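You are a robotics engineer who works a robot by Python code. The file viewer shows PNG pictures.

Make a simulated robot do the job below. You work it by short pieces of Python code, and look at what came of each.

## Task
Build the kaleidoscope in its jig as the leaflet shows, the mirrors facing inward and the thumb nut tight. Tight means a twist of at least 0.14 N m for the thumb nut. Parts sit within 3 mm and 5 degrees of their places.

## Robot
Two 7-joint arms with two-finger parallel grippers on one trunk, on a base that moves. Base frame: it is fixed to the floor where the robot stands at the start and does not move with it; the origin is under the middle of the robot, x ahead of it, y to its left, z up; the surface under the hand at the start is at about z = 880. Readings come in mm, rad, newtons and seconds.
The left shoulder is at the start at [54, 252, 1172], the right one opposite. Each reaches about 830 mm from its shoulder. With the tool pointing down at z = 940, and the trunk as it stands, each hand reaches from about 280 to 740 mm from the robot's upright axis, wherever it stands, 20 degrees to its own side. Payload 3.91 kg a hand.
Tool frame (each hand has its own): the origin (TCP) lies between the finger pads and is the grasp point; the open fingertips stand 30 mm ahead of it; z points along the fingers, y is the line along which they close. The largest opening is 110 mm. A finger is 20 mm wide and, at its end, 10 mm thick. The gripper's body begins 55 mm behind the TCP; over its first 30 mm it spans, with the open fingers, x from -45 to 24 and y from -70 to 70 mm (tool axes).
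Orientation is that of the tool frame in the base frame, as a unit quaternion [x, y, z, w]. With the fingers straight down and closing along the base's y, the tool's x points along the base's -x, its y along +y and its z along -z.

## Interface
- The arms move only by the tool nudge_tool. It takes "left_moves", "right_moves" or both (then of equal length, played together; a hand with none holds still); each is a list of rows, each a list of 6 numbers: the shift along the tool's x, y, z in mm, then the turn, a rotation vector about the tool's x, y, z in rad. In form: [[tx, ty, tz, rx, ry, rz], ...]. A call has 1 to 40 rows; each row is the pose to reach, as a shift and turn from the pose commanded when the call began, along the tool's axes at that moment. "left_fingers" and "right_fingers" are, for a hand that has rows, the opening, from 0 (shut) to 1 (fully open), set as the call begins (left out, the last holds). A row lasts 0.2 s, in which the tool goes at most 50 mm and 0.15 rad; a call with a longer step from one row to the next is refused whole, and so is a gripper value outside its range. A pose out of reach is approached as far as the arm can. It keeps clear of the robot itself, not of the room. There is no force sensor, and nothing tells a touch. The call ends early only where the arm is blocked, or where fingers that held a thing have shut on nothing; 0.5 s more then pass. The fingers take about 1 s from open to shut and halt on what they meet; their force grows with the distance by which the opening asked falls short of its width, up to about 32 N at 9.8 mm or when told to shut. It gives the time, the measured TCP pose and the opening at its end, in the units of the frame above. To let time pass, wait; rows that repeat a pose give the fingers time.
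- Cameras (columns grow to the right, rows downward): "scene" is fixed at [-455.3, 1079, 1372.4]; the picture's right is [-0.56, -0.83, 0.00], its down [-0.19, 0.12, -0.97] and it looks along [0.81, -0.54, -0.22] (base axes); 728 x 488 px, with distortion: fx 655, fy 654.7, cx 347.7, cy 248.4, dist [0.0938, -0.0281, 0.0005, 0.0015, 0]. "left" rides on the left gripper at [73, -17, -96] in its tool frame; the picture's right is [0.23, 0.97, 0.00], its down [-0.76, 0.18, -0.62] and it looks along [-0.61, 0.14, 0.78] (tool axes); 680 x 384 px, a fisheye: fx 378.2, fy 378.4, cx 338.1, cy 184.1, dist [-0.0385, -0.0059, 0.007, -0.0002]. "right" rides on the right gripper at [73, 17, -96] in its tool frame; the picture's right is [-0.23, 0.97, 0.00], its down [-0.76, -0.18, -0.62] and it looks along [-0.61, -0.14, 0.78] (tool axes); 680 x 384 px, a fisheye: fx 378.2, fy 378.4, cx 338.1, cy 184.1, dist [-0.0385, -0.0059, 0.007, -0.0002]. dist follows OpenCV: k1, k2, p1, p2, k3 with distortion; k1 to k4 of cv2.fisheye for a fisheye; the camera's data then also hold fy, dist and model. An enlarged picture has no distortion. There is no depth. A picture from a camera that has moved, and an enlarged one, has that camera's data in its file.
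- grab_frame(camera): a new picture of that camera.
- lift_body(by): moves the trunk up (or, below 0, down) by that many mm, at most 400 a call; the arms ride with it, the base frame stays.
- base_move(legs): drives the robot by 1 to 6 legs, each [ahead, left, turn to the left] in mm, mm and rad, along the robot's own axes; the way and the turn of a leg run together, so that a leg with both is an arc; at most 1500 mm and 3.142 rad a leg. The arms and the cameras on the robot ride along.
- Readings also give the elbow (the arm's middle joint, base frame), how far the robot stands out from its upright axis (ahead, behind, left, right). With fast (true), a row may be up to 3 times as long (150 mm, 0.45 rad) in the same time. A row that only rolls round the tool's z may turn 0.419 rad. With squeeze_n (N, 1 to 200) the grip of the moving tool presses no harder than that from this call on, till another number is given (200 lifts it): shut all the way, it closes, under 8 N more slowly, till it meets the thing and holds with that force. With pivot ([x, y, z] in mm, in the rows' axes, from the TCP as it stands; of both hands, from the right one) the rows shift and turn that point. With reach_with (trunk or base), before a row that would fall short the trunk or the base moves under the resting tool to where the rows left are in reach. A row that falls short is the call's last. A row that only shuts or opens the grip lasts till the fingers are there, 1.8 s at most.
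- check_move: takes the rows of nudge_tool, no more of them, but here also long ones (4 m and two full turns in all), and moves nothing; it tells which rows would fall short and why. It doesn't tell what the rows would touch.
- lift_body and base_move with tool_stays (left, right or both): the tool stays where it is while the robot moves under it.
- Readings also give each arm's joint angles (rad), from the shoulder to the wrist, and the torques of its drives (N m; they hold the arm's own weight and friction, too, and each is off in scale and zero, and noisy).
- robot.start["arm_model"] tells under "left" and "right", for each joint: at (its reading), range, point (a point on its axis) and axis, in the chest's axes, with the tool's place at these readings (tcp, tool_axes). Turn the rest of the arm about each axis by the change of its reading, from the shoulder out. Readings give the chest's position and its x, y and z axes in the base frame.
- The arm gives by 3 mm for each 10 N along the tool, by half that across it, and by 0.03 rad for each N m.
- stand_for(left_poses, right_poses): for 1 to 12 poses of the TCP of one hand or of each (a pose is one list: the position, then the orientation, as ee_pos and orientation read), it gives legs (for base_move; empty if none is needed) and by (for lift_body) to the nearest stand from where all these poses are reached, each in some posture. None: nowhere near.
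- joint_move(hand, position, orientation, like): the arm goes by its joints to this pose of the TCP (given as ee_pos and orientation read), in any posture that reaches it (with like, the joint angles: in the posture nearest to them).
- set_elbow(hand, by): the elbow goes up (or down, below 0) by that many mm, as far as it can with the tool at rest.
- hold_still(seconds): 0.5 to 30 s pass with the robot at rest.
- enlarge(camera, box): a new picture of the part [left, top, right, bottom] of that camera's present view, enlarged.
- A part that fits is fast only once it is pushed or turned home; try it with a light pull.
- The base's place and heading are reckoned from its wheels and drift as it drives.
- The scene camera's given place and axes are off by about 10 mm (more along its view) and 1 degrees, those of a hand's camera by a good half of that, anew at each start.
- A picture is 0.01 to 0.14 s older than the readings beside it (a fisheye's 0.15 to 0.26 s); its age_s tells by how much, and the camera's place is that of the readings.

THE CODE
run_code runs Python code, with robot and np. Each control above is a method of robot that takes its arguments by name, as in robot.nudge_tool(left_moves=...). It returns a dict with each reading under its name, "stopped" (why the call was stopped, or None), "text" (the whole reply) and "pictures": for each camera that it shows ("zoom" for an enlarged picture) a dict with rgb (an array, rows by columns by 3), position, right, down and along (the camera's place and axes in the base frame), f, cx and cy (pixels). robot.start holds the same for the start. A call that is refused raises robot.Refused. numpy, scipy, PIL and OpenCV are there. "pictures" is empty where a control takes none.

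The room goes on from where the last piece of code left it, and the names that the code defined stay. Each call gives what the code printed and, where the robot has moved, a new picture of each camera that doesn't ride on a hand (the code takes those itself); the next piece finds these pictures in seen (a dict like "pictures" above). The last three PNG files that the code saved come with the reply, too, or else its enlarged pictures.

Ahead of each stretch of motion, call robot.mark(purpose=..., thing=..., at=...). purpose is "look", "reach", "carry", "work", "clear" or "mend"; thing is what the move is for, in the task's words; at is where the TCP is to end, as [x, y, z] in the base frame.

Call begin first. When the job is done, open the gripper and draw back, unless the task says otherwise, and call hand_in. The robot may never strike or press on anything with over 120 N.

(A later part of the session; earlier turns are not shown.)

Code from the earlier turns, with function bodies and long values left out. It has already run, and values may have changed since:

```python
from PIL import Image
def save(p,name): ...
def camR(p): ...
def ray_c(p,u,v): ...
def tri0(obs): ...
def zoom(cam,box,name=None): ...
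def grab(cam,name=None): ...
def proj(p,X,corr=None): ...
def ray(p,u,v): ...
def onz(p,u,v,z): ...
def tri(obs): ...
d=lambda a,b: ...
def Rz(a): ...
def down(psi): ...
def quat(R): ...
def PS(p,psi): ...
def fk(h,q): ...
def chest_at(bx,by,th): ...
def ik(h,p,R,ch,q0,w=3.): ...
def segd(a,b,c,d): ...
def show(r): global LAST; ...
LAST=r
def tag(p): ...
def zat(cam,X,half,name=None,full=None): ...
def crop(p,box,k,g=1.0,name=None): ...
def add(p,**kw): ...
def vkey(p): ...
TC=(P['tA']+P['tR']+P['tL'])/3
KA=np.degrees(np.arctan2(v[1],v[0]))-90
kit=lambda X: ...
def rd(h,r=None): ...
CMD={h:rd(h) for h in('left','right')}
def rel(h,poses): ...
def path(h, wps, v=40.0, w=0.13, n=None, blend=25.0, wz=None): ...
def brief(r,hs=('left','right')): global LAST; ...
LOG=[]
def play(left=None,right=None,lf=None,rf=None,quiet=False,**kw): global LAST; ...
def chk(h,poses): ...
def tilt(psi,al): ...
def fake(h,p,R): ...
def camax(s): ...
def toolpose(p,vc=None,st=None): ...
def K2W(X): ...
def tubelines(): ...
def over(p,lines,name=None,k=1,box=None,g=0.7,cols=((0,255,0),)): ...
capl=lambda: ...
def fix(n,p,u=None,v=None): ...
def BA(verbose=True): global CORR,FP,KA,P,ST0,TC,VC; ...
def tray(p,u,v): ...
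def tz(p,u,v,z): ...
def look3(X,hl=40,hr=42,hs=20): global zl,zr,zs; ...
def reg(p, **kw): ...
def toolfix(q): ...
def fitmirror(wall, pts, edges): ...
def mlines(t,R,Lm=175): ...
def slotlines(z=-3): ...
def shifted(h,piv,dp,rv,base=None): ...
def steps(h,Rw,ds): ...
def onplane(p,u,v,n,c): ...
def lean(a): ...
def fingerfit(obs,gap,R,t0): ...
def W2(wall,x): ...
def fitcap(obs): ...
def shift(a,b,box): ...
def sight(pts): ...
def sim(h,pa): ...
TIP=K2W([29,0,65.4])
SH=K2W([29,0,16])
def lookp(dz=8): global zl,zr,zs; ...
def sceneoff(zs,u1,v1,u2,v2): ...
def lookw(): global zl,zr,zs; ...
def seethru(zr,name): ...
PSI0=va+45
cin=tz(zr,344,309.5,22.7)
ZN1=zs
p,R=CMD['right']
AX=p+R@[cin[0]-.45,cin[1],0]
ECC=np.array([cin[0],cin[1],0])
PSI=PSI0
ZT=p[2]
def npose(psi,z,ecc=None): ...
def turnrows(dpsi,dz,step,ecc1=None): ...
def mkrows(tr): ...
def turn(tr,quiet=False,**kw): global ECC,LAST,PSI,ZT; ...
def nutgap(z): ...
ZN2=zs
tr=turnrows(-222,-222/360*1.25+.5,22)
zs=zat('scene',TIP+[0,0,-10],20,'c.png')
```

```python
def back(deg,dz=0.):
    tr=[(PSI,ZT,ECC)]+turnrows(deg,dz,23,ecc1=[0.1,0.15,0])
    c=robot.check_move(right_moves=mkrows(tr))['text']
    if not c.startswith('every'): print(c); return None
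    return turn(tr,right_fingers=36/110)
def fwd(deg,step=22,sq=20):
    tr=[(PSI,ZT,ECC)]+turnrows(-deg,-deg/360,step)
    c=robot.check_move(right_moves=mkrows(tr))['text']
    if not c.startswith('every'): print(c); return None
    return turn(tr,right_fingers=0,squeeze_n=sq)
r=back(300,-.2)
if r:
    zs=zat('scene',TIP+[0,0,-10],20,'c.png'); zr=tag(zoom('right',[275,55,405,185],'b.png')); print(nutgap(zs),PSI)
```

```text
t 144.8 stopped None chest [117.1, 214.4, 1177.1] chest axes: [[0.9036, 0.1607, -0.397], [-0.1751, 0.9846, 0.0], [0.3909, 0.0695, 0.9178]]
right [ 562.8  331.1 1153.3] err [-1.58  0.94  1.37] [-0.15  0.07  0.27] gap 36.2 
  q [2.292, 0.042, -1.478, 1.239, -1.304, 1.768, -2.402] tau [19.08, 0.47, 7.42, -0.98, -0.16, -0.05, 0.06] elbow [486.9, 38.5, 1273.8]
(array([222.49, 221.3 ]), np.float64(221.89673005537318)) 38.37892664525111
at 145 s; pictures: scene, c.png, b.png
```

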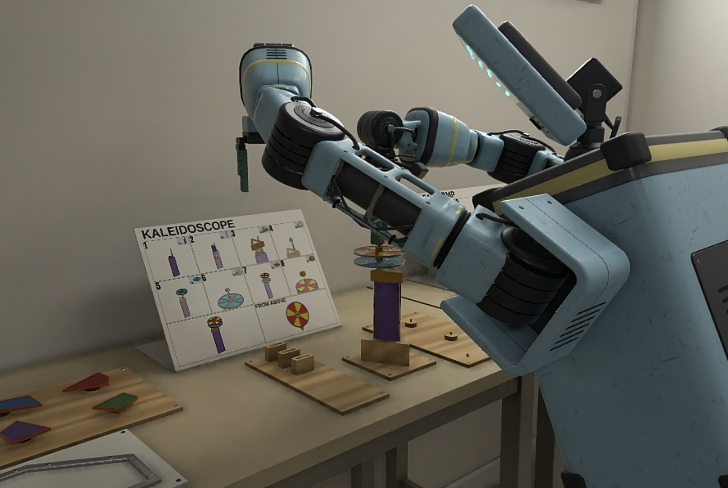

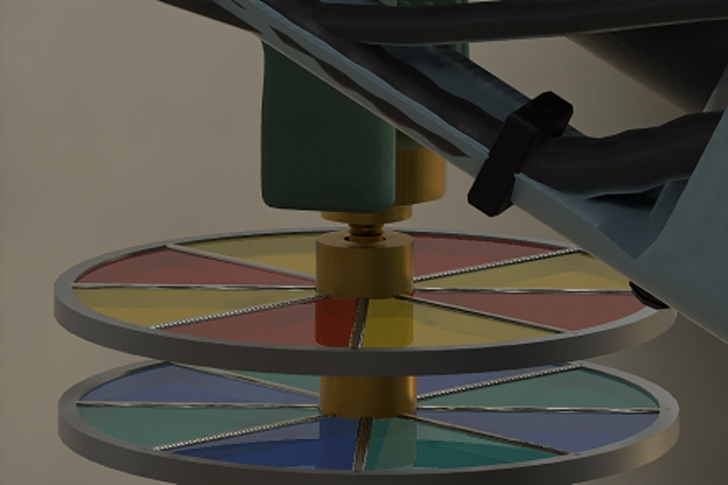

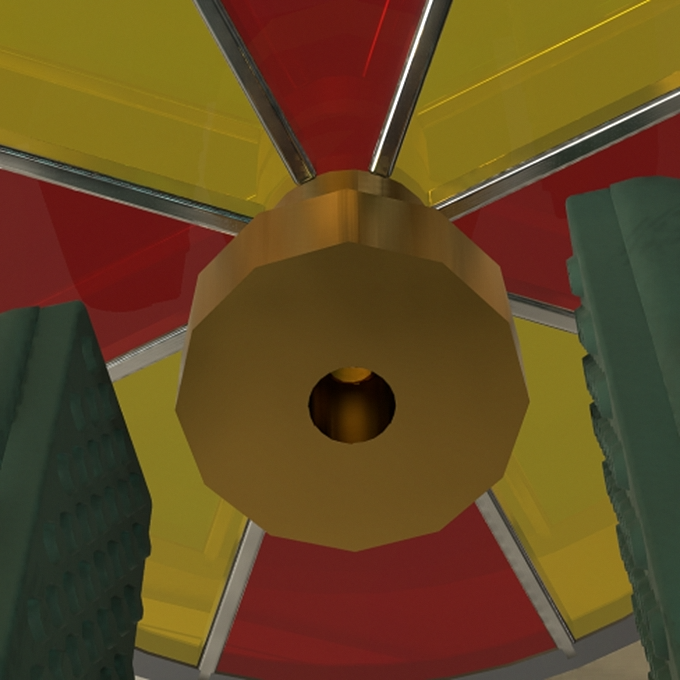

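```python
def state():
    global zs
    zs=zat('scene',TIP+[0,0,-10],20,'c.png'); print('edge',nutgap(zs),'psi',PSI)
r=fwd(310,sq=9); state(); ZN3=zs
if r and not r['stopped'] and r['right_joint torques'][6]<.16:
    r=back(330)
    if r and not r['stopped']:
        r=fwd(330,sq=9); state(); ZN4=zs
zr=tag(zoom('right',[275,55,405,185],'b.png'))
Image.fromarray(np.hstack([crop(ZN3,(300,180,435,260),5,.7),crop(zs,(300,180,435,260),5,.7)])).save('a.png')
```

```text
t 149.5 stopped None chest [116.2, 213.0, 1178.8] chest axes: [[0.9045, 0.1609, -0.395], [-0.1751, 0.9845, 0.0], [0.3889, 0.0692, 0.9187]]
right [ 562.9  330.9 1152.7] err [-1.46  0.58  1.63] [-0.   -0.32 -0.08] gap 24.8 
  q [2.719, -0.066, -2.155, 1.248, -0.651, 1.36, 2.751] tau [17.24, 3.9, 4.8, -4.47, -0.02, 0.02, 0.04] elbow [421.1, 59.3, 1382.4]
edge (array([226.1 , 228.25]), np.float64(227.17719959696365)) psi -271.6210733547489
t 153.6 stopped None chest [117.4, 212.8, 1179.8] chest axes: [[0.9055, 0.161, -0.3927], [-0.1751, 0.9845, 0.0], [0.3866, 0.0688, 0.9197]]
right [ 564.6  331.9 1151.7] err [0.21 1.67 0.63] [ 0.31 -0.09 -0.07] gap 35.5 
  q [2.258, 0.042, -1.447, 1.244, -1.34, 1.782, -2.738] tau [19.65, 0.19, 7.54, -1.13, -0.07, 0.1, 0.07] elbow [493.9, 40.3, 1268.6]
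t 158.0 stopped None chest [116.3, 213.6, 1178.7] chest axes: [[0.9046, 0.1609, -0.3947], [-0.1751, 0.9845, 0.0], [0.3886, 0.0691, 0.9188]]
right [ 563.5  330.4 1151.3] err [-0.86  0.08  1.15] [ 0.08  0.08 -0.16] gap 24.6 
  q [2.702, -0.058, -2.133, 1.248, -0.677, 1.37, 2.768] tau [17.7, 3.69, 5.1, -4.55, 0.07, -0.02, 0.03] elbow [427.8, 57.1, 1379.9]
edge (array([216.6, 211.9]), np.float64(214.24576288474648)) psi -271.6210733547489
at 158 s; pictures: scene, c.png, b.png, a.png
```

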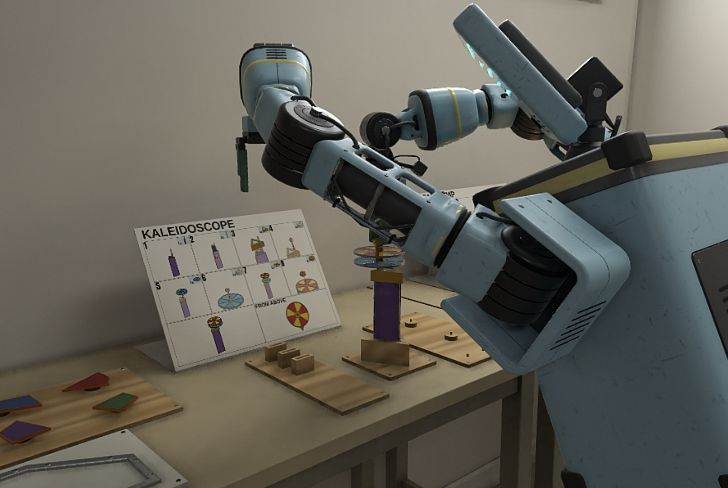

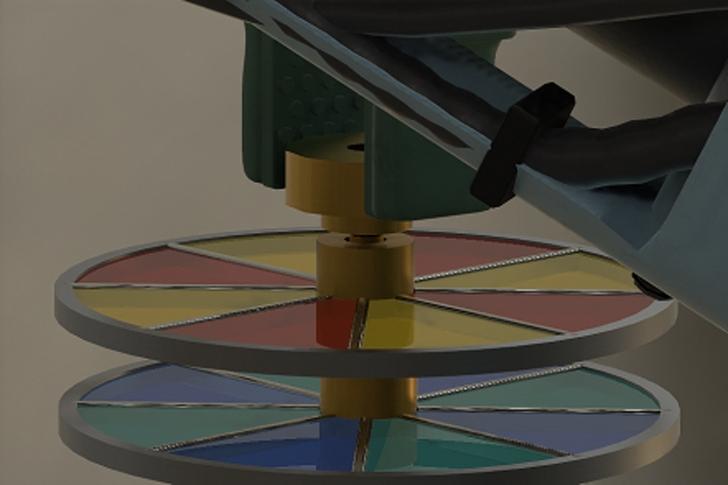

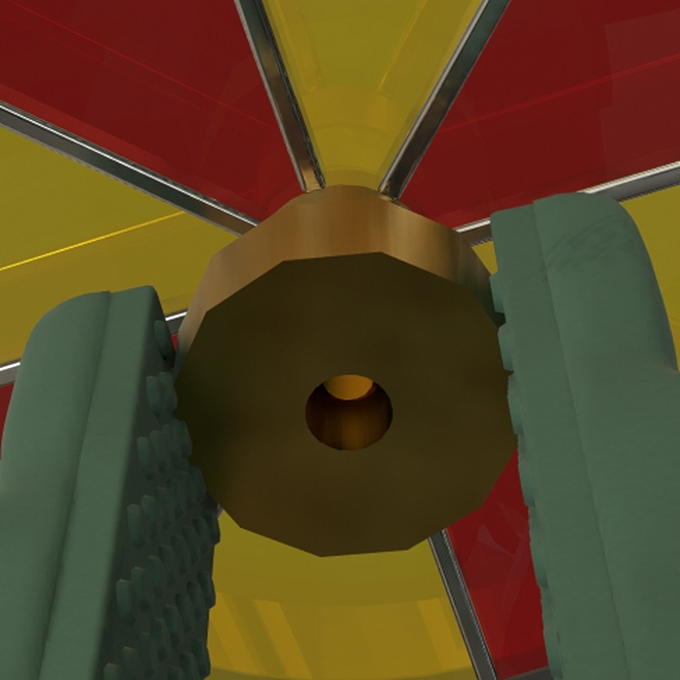

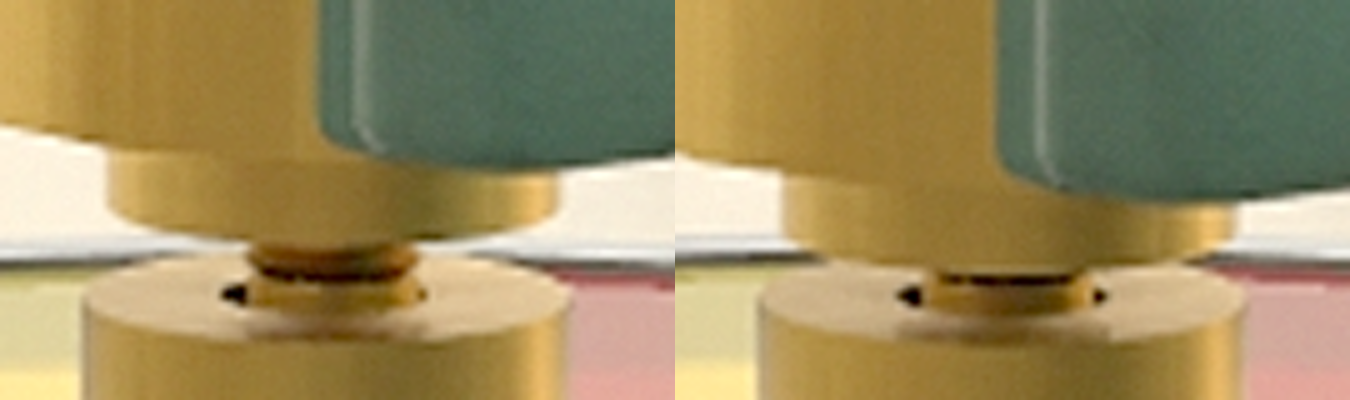

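```python
ZS=[]
for i in range(2):
    r=back(330)
    if not r or r['stopped']: break
    r=fwd(330,sq=9); zs=zat('scene',TIP+[0,0,-10],20,'c.png'); ZS.append(zs)
    if not r or r['stopped'] or r['right_joint torques'][6]>.14: break
zr=tag(zoom('right',[275,55,405,185],'b.png'))
Image.fromarray(np.hstack([crop(z,(300,190,435,270),5,.7) for z in ZS])).save('a.png')
```

```text
t 162.0 stopped None chest [115.6, 212.9, 1179.0] chest axes: [[0.9052, 0.161, -0.3932], [-0.1751, 0.9846, 0.0], [0.3872, 0.0688, 0.9194]]
right [ 563.6  330.5 1151.6] err [-0.79  0.27  1.45] [0.1  0.06 0.44] gap 35.3 
  q [2.267, 0.044, -1.459, 1.244, -1.328, 1.775, -2.745] tau [18.77, 1.38, 7.74, -0.81, -0.12, -0.06, 0.07] elbow [491.3, 38.5, 1269.9]
t 167.1 stopped None chest [115.6, 212.9, 1179.0] chest axes: [[0.9052, 0.161, -0.3933], [-0.1751, 0.9846, 0.0001], [0.3873, 0.0688, 0.9194]]
right [ 564.3  331.4 1149.9] err [-0.06  1.08  0.67] [ 0.    0.   -0.32] gap 24.6 
  q [2.695, -0.059, -2.133, 1.244, -0.679, 1.372, 2.77] tau [17.61, 4.08, 5.21, -4.57, -0.07, -0.17, 0.04] elbow [426.2, 58.1, 1380.4]
t 171.2 stopped None chest [117.0, 212.2, 1179.4] chest axes: [[0.9058, 0.1611, -0.392], [-0.1751, 0.9845, 0.0], [0.3859, 0.0686, 0.92]]
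right [ 563.8  331.4 1149.8] err [-0.59  1.17  0.57] [-0.11  0.2   0.03] gap 35.6 
  q [2.251, 0.04, -1.447, 1.244, -1.342, 1.785, -2.738] tau [19.69, 0.15, 7.67, -1.21, -0.06, 0.09, 0.06] elbow [489.7, 43.1, 1265.9]
t 175.8 stopped None chest [117.0, 212.3, 1179.5] chest axes: [[0.9058, 0.1611, -0.3918], [-0.1751, 0.9845, -0.0001], [0.3857, 0.0687, 0.9201]]
right [ 564.8  330.8 1149.7] err [0.44 0.48 1.38] [-0.24  0.08 -0.16] gap 25.5 
  q [2.681, -0.056, -2.121, 1.243, -0.698, 1.379, 2.775] tau [17.37, 3.68, 5.34, -5.22, -0.33, 0.19, -0.06] elbow [427.9, 58.6, 1374.7]
at 176 s; pictures: scene, c.png, b.png, a.png
```

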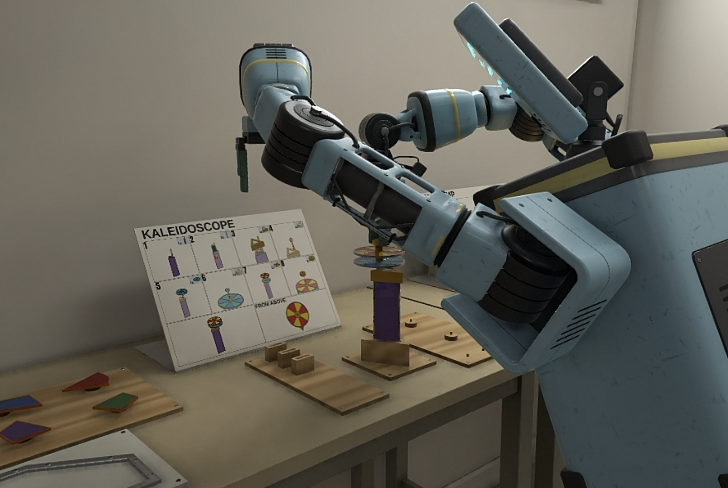

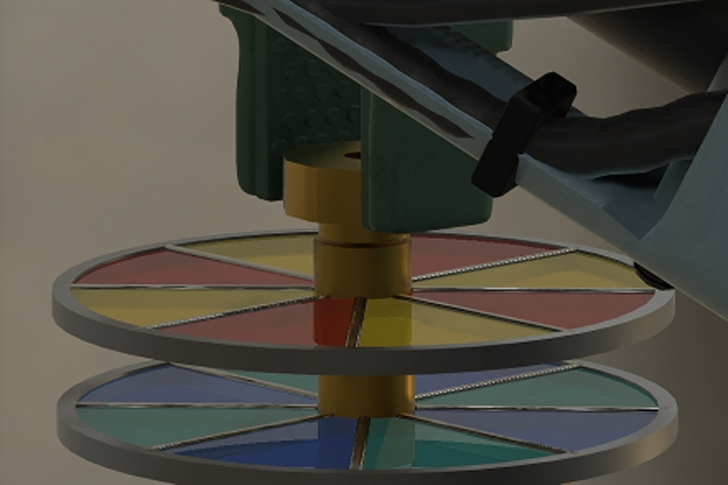

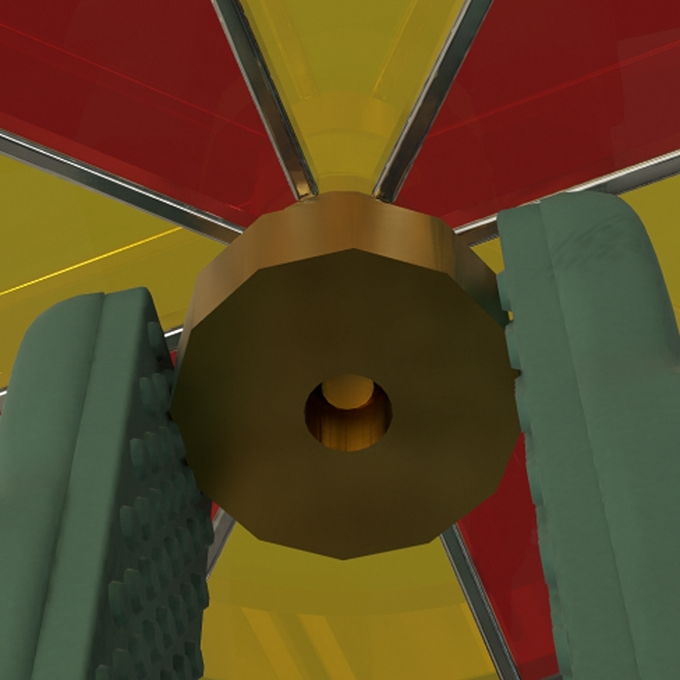

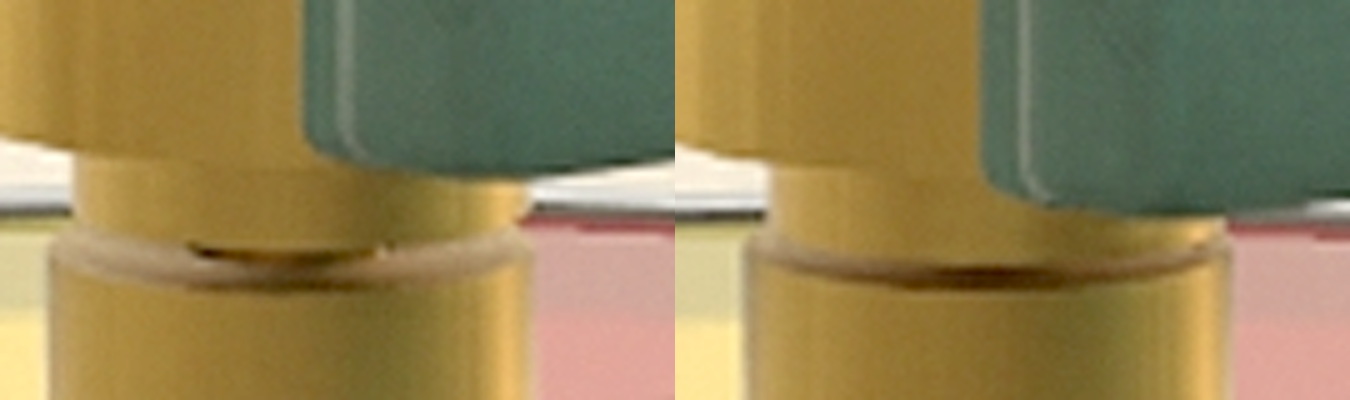

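```python
r=back(39,+.3)
ZT0=tag(zoom('right',[275,55,405,185],'a.png'))
r=turn([(PSI,ZT,ECC)],right_fingers=0,squeeze_n=12)
zr=tag(zoom('right',[275,55,405,185],'b.png'))
print(np.mean([l[1]['right_joint torques'][6] for l in LOG[-30:]]),np.std([l[1]['right_joint torques'][6] for l in LOG[-30:]]))
```

```text
t 177.3 stopped None chest [117.0, 212.2, 1179.5] chest axes: [[0.9058, 0.1611, -0.3918], [-0.1751, 0.9845, 0.0], [0.3857, 0.0686, 0.9201]]
right [ 563.6  332.1 1149.3] err [-0.66  1.71  0.68] [-0.1   0.05  0.16] gap 35.4 
  q [2.606, -0.014, -1.993, 1.244, -0.831, 1.44, 2.161] tau [17.76, 3.49, 6.14, -4.41, -0.2, -0.03, 0.05] elbow [446.4, 46.3, 1358.9]
t 178.8 stopped None chest [117.0, 212.2, 1179.5] chest axes: [[0.9058, 0.1611, -0.3918], [-0.1751, 0.9845, 0.0], [0.3857, 0.0686, 0.9201]]
right [ 563.6  331.9 1149.3] err [-0.66  1.51  0.68] [0.   0.   0.16] gap 24.6 
  q [2.606, -0.012, -1.993, 1.246, -0.833, 1.44, 2.161] tau [18.48, 3.65, 6.12, -4.04, -0.13, -0.05, 0.03] elbow [446.4, 46.3, 1358.9]
0.027333333333333334 0.02792052212182923
at 179 s; pictures: scene, a.png, b.png
```

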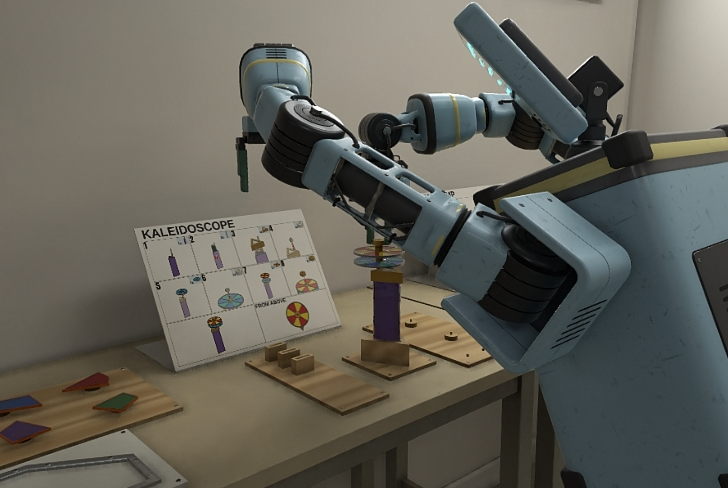

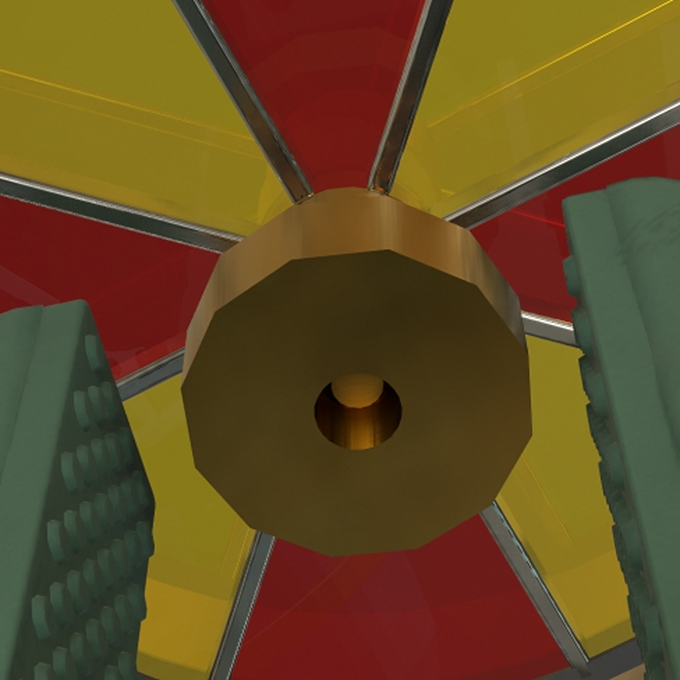

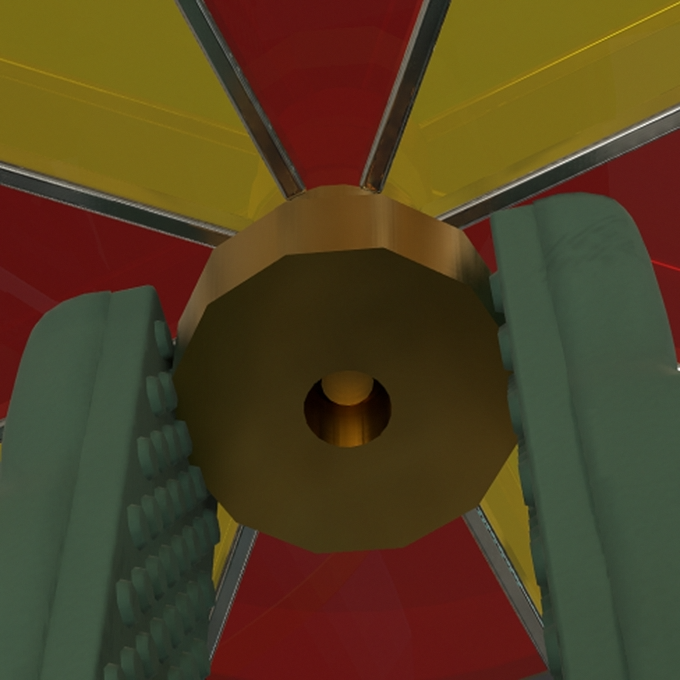

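```python
for i in range(6):
    r=turn([(PSI-1,ZT,ECC),(PSI-2,ZT,ECC)],quiet=True)
    print(round(PSI,1),r['right_joint torques'][6],r['right_finger_gap'],r['right_joint angles'][6],r['stopped'])
    if r['right_joint torques'][6]>=.26 or r['right_finger_gap']>25.2 or r['stopped']: break
zr=tag(zoom('right',[275,55,405,185],'b.png')); zs=zat('scene',SH+[0,0,18],22,'c.png')
```

```text
-234.6 0.18 24.7 2.187 None
-236.6 0.22 24.9 2.224 None
-238.6 0.22 25.1 2.251 None
-240.6 0.23 25.2 2.29 None
-242.6 0.19 25.6 2.316 None
at 182 s; pictures: scene, b.png, c.png
```

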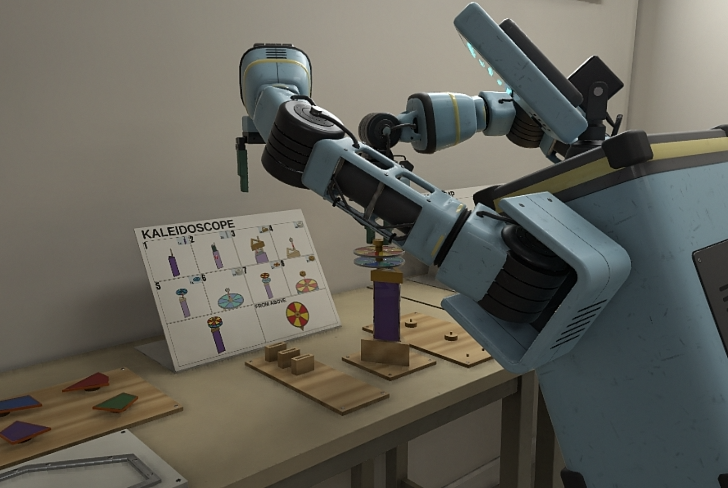

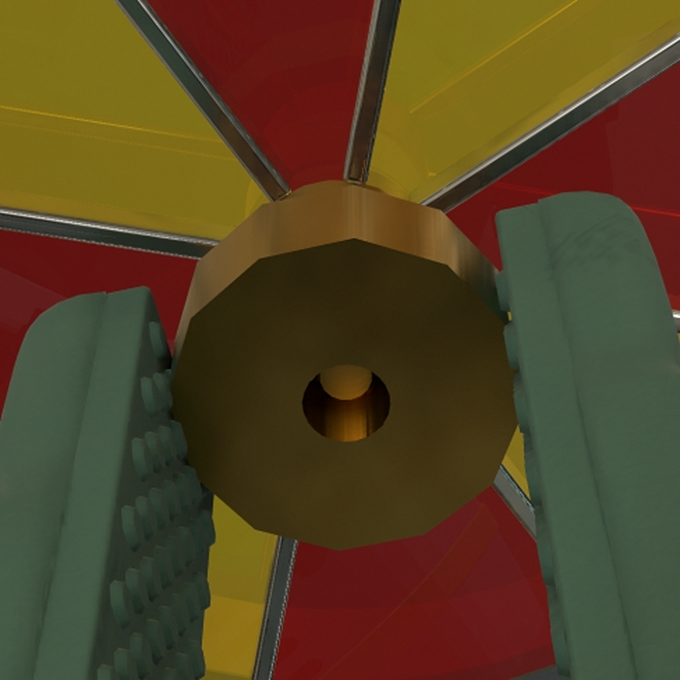

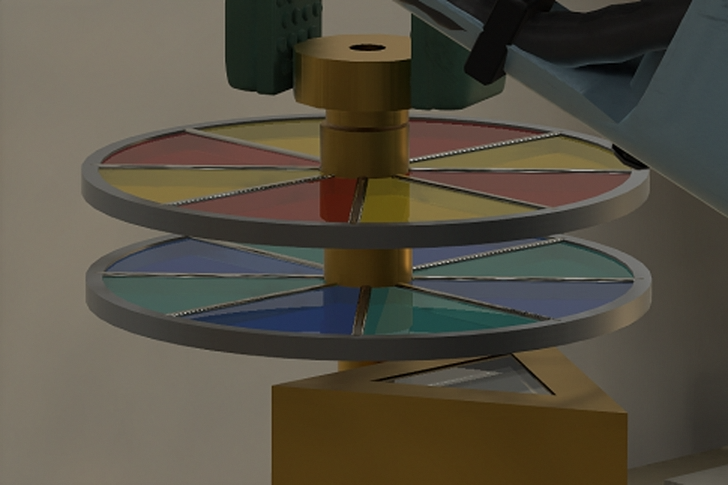

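```python
for i in range(3):
    r=turn([(PSI-.7,ZT,ECC),(PSI-1.5,ZT,ECC)],quiet=True,right_fingers=0,squeeze_n=22)
    print(round(PSI,1),r['right_joint torques'][6],r['right_finger_gap'],r['right_joint angles'][6],r['stopped'])
    if r['right_joint torques'][6]>=.29 or r['stopped']: break
zr=tag(zoom('right',[275,55,405,185],'b.png')); zs=zat('scene',SH+[0,0,18],22,'c.png')
```

```text
-244.1 0.3 25.2 2.337 None
at 182 s; pictures: scene, b.png, c.png
```

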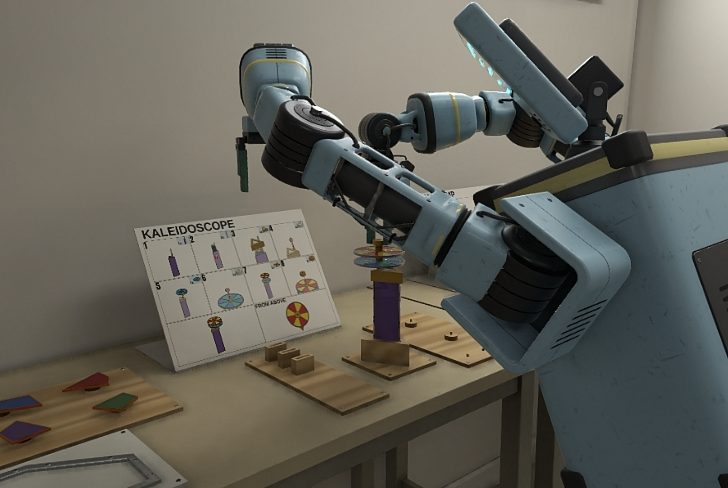

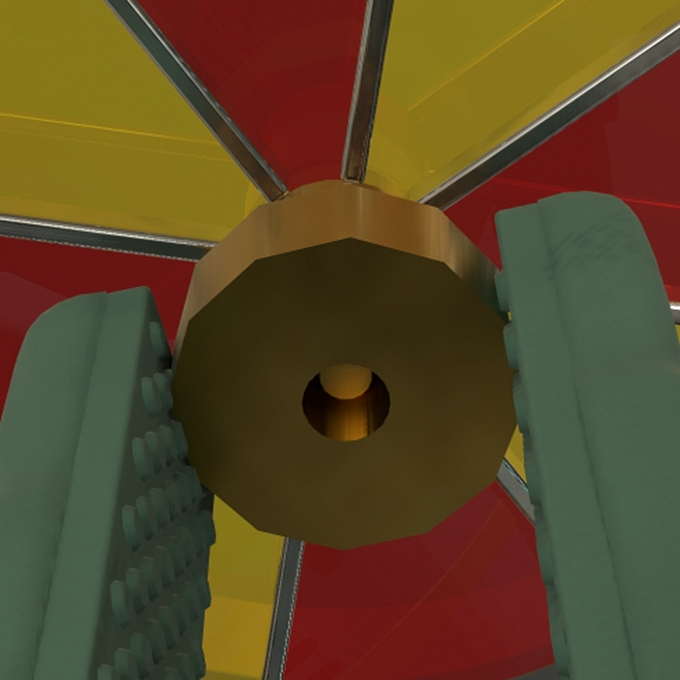

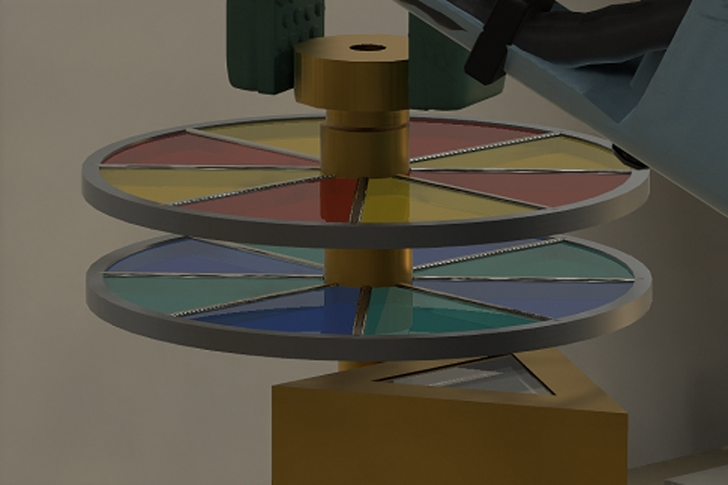

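```python
p0,R0c=CMD['right']; e=np.array([535,170,1215.])
pa=[CMD['right']]+path('right',[(p0+[0,0,45],R0c),(e,down(PSI-20))],v=32,blend=20)
c=robot.check_move(right_moves=rel('right',pa)); print(c['text'])
if c['text'].startswith('every'):
    robot.mark(purpose='clear',thing='thumb nut',at=[float(x) for x in e])
    r=play(right=pa,rf=110)
    zs=zat('scene',SH+[0,0,18],24,'c.png'); z=zoom('scene',[235,225,535,425],'a.png'); zl=tag(zoom('left',[30,0,190,90],'b.png'))
```

```text
every row is in reach
t 185.9 stopped None chest [117.5, 213.7, 1179.3] chest axes: [[0.9047, 0.1609, -0.3946], [-0.1751, 0.9845, 0.0001], [0.3885, 0.069, 0.9189]]
right [ 531.2  173.1 1216.4] err [-3.8  3.1  1.4] [ 0.08  0.09 -0.2 ] gap 110.0 
  q [2.812, 0.456, -1.953, 1.693, -0.84, 1.539, 2.724] tau [14.64, -1.71, 6.34, -4.47, -0.01, 0.14, -0.04] elbow [412.3, -112.4, 1394.8]
at 186 s; pictures: scene, c.png, a.png, b.png
```

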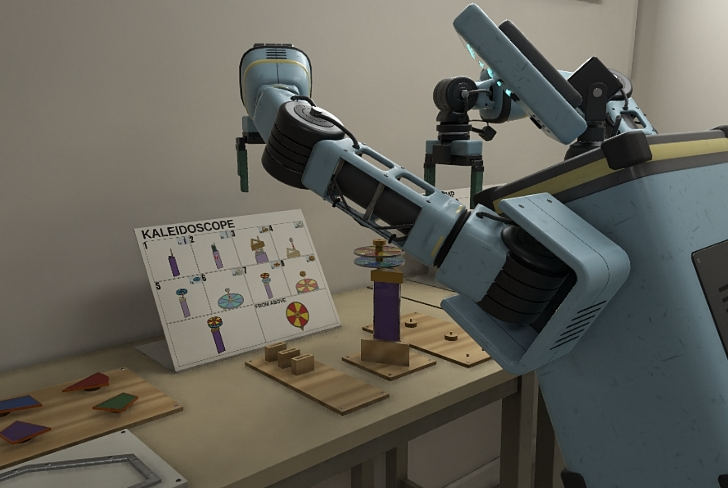

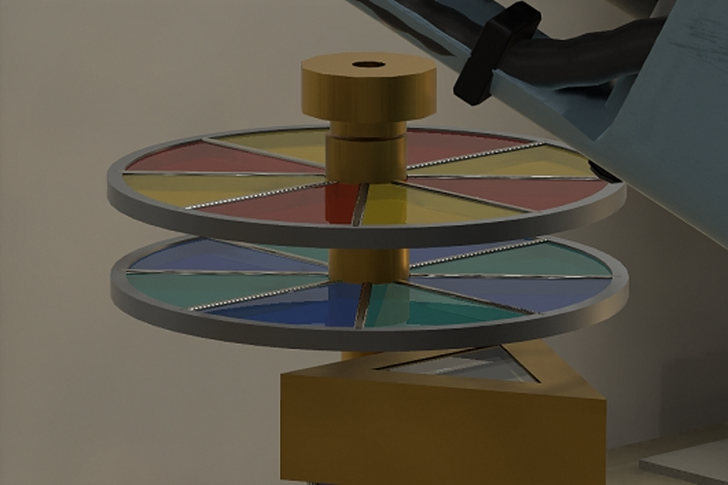

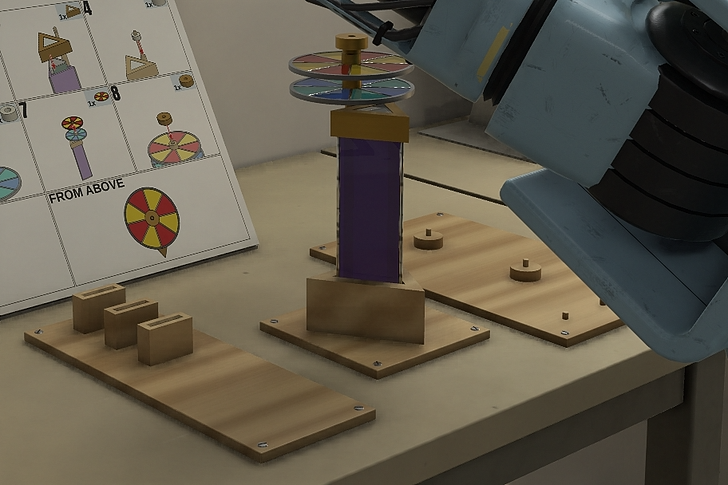

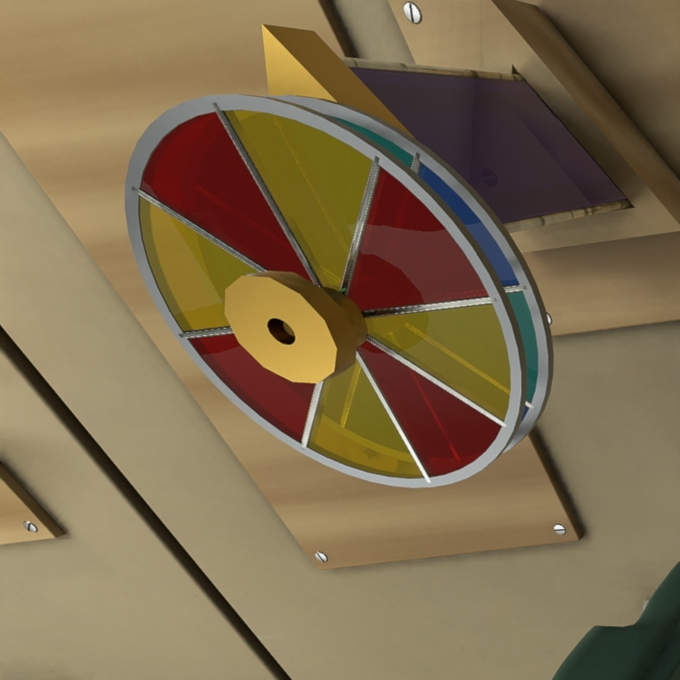

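```python
qf=reg(zl,j1=(412,13),w3=(321,556),w4=(559,529))
print('nut top',kit(tri([(qf,281,331),(zs,368.5,65)])[0]),'cap corner',kit(tri([(qf,261,24),(zs,606,401)])[0]))
Q=np.array([onz(qf,*uv,TC[2]+48.3) for uv in((215,105),(430,482))]); print('red wheel',kit(Q.mean(0)),np.degrees(np.arctan2(*(Q[1]-Q[0])[1::-1]))-KA)
_=grab('right','a.png'); _=grab('left','b.png')
```

```text
left reg [-0.53  0.08  0.5 ] [-0.11  0.01 -0.02] [0.07 0.09 0.06]
nut top [28.61 -0.33 69.53] cap corner [-37.7    0.34  14.28]
red wheel [29.25  0.41 48.3 ] -0.6226636300599377
at 186 s; pictures: a.png, b.png
```

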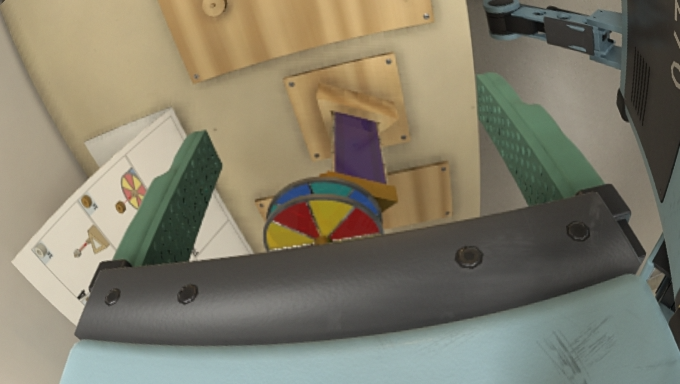

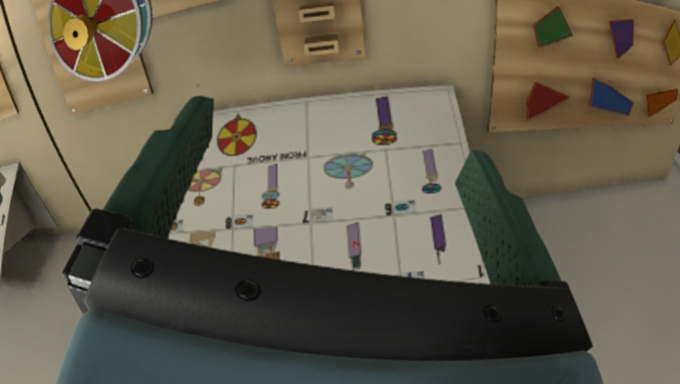

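Request:
hand_in()

```text
Handed in.
```

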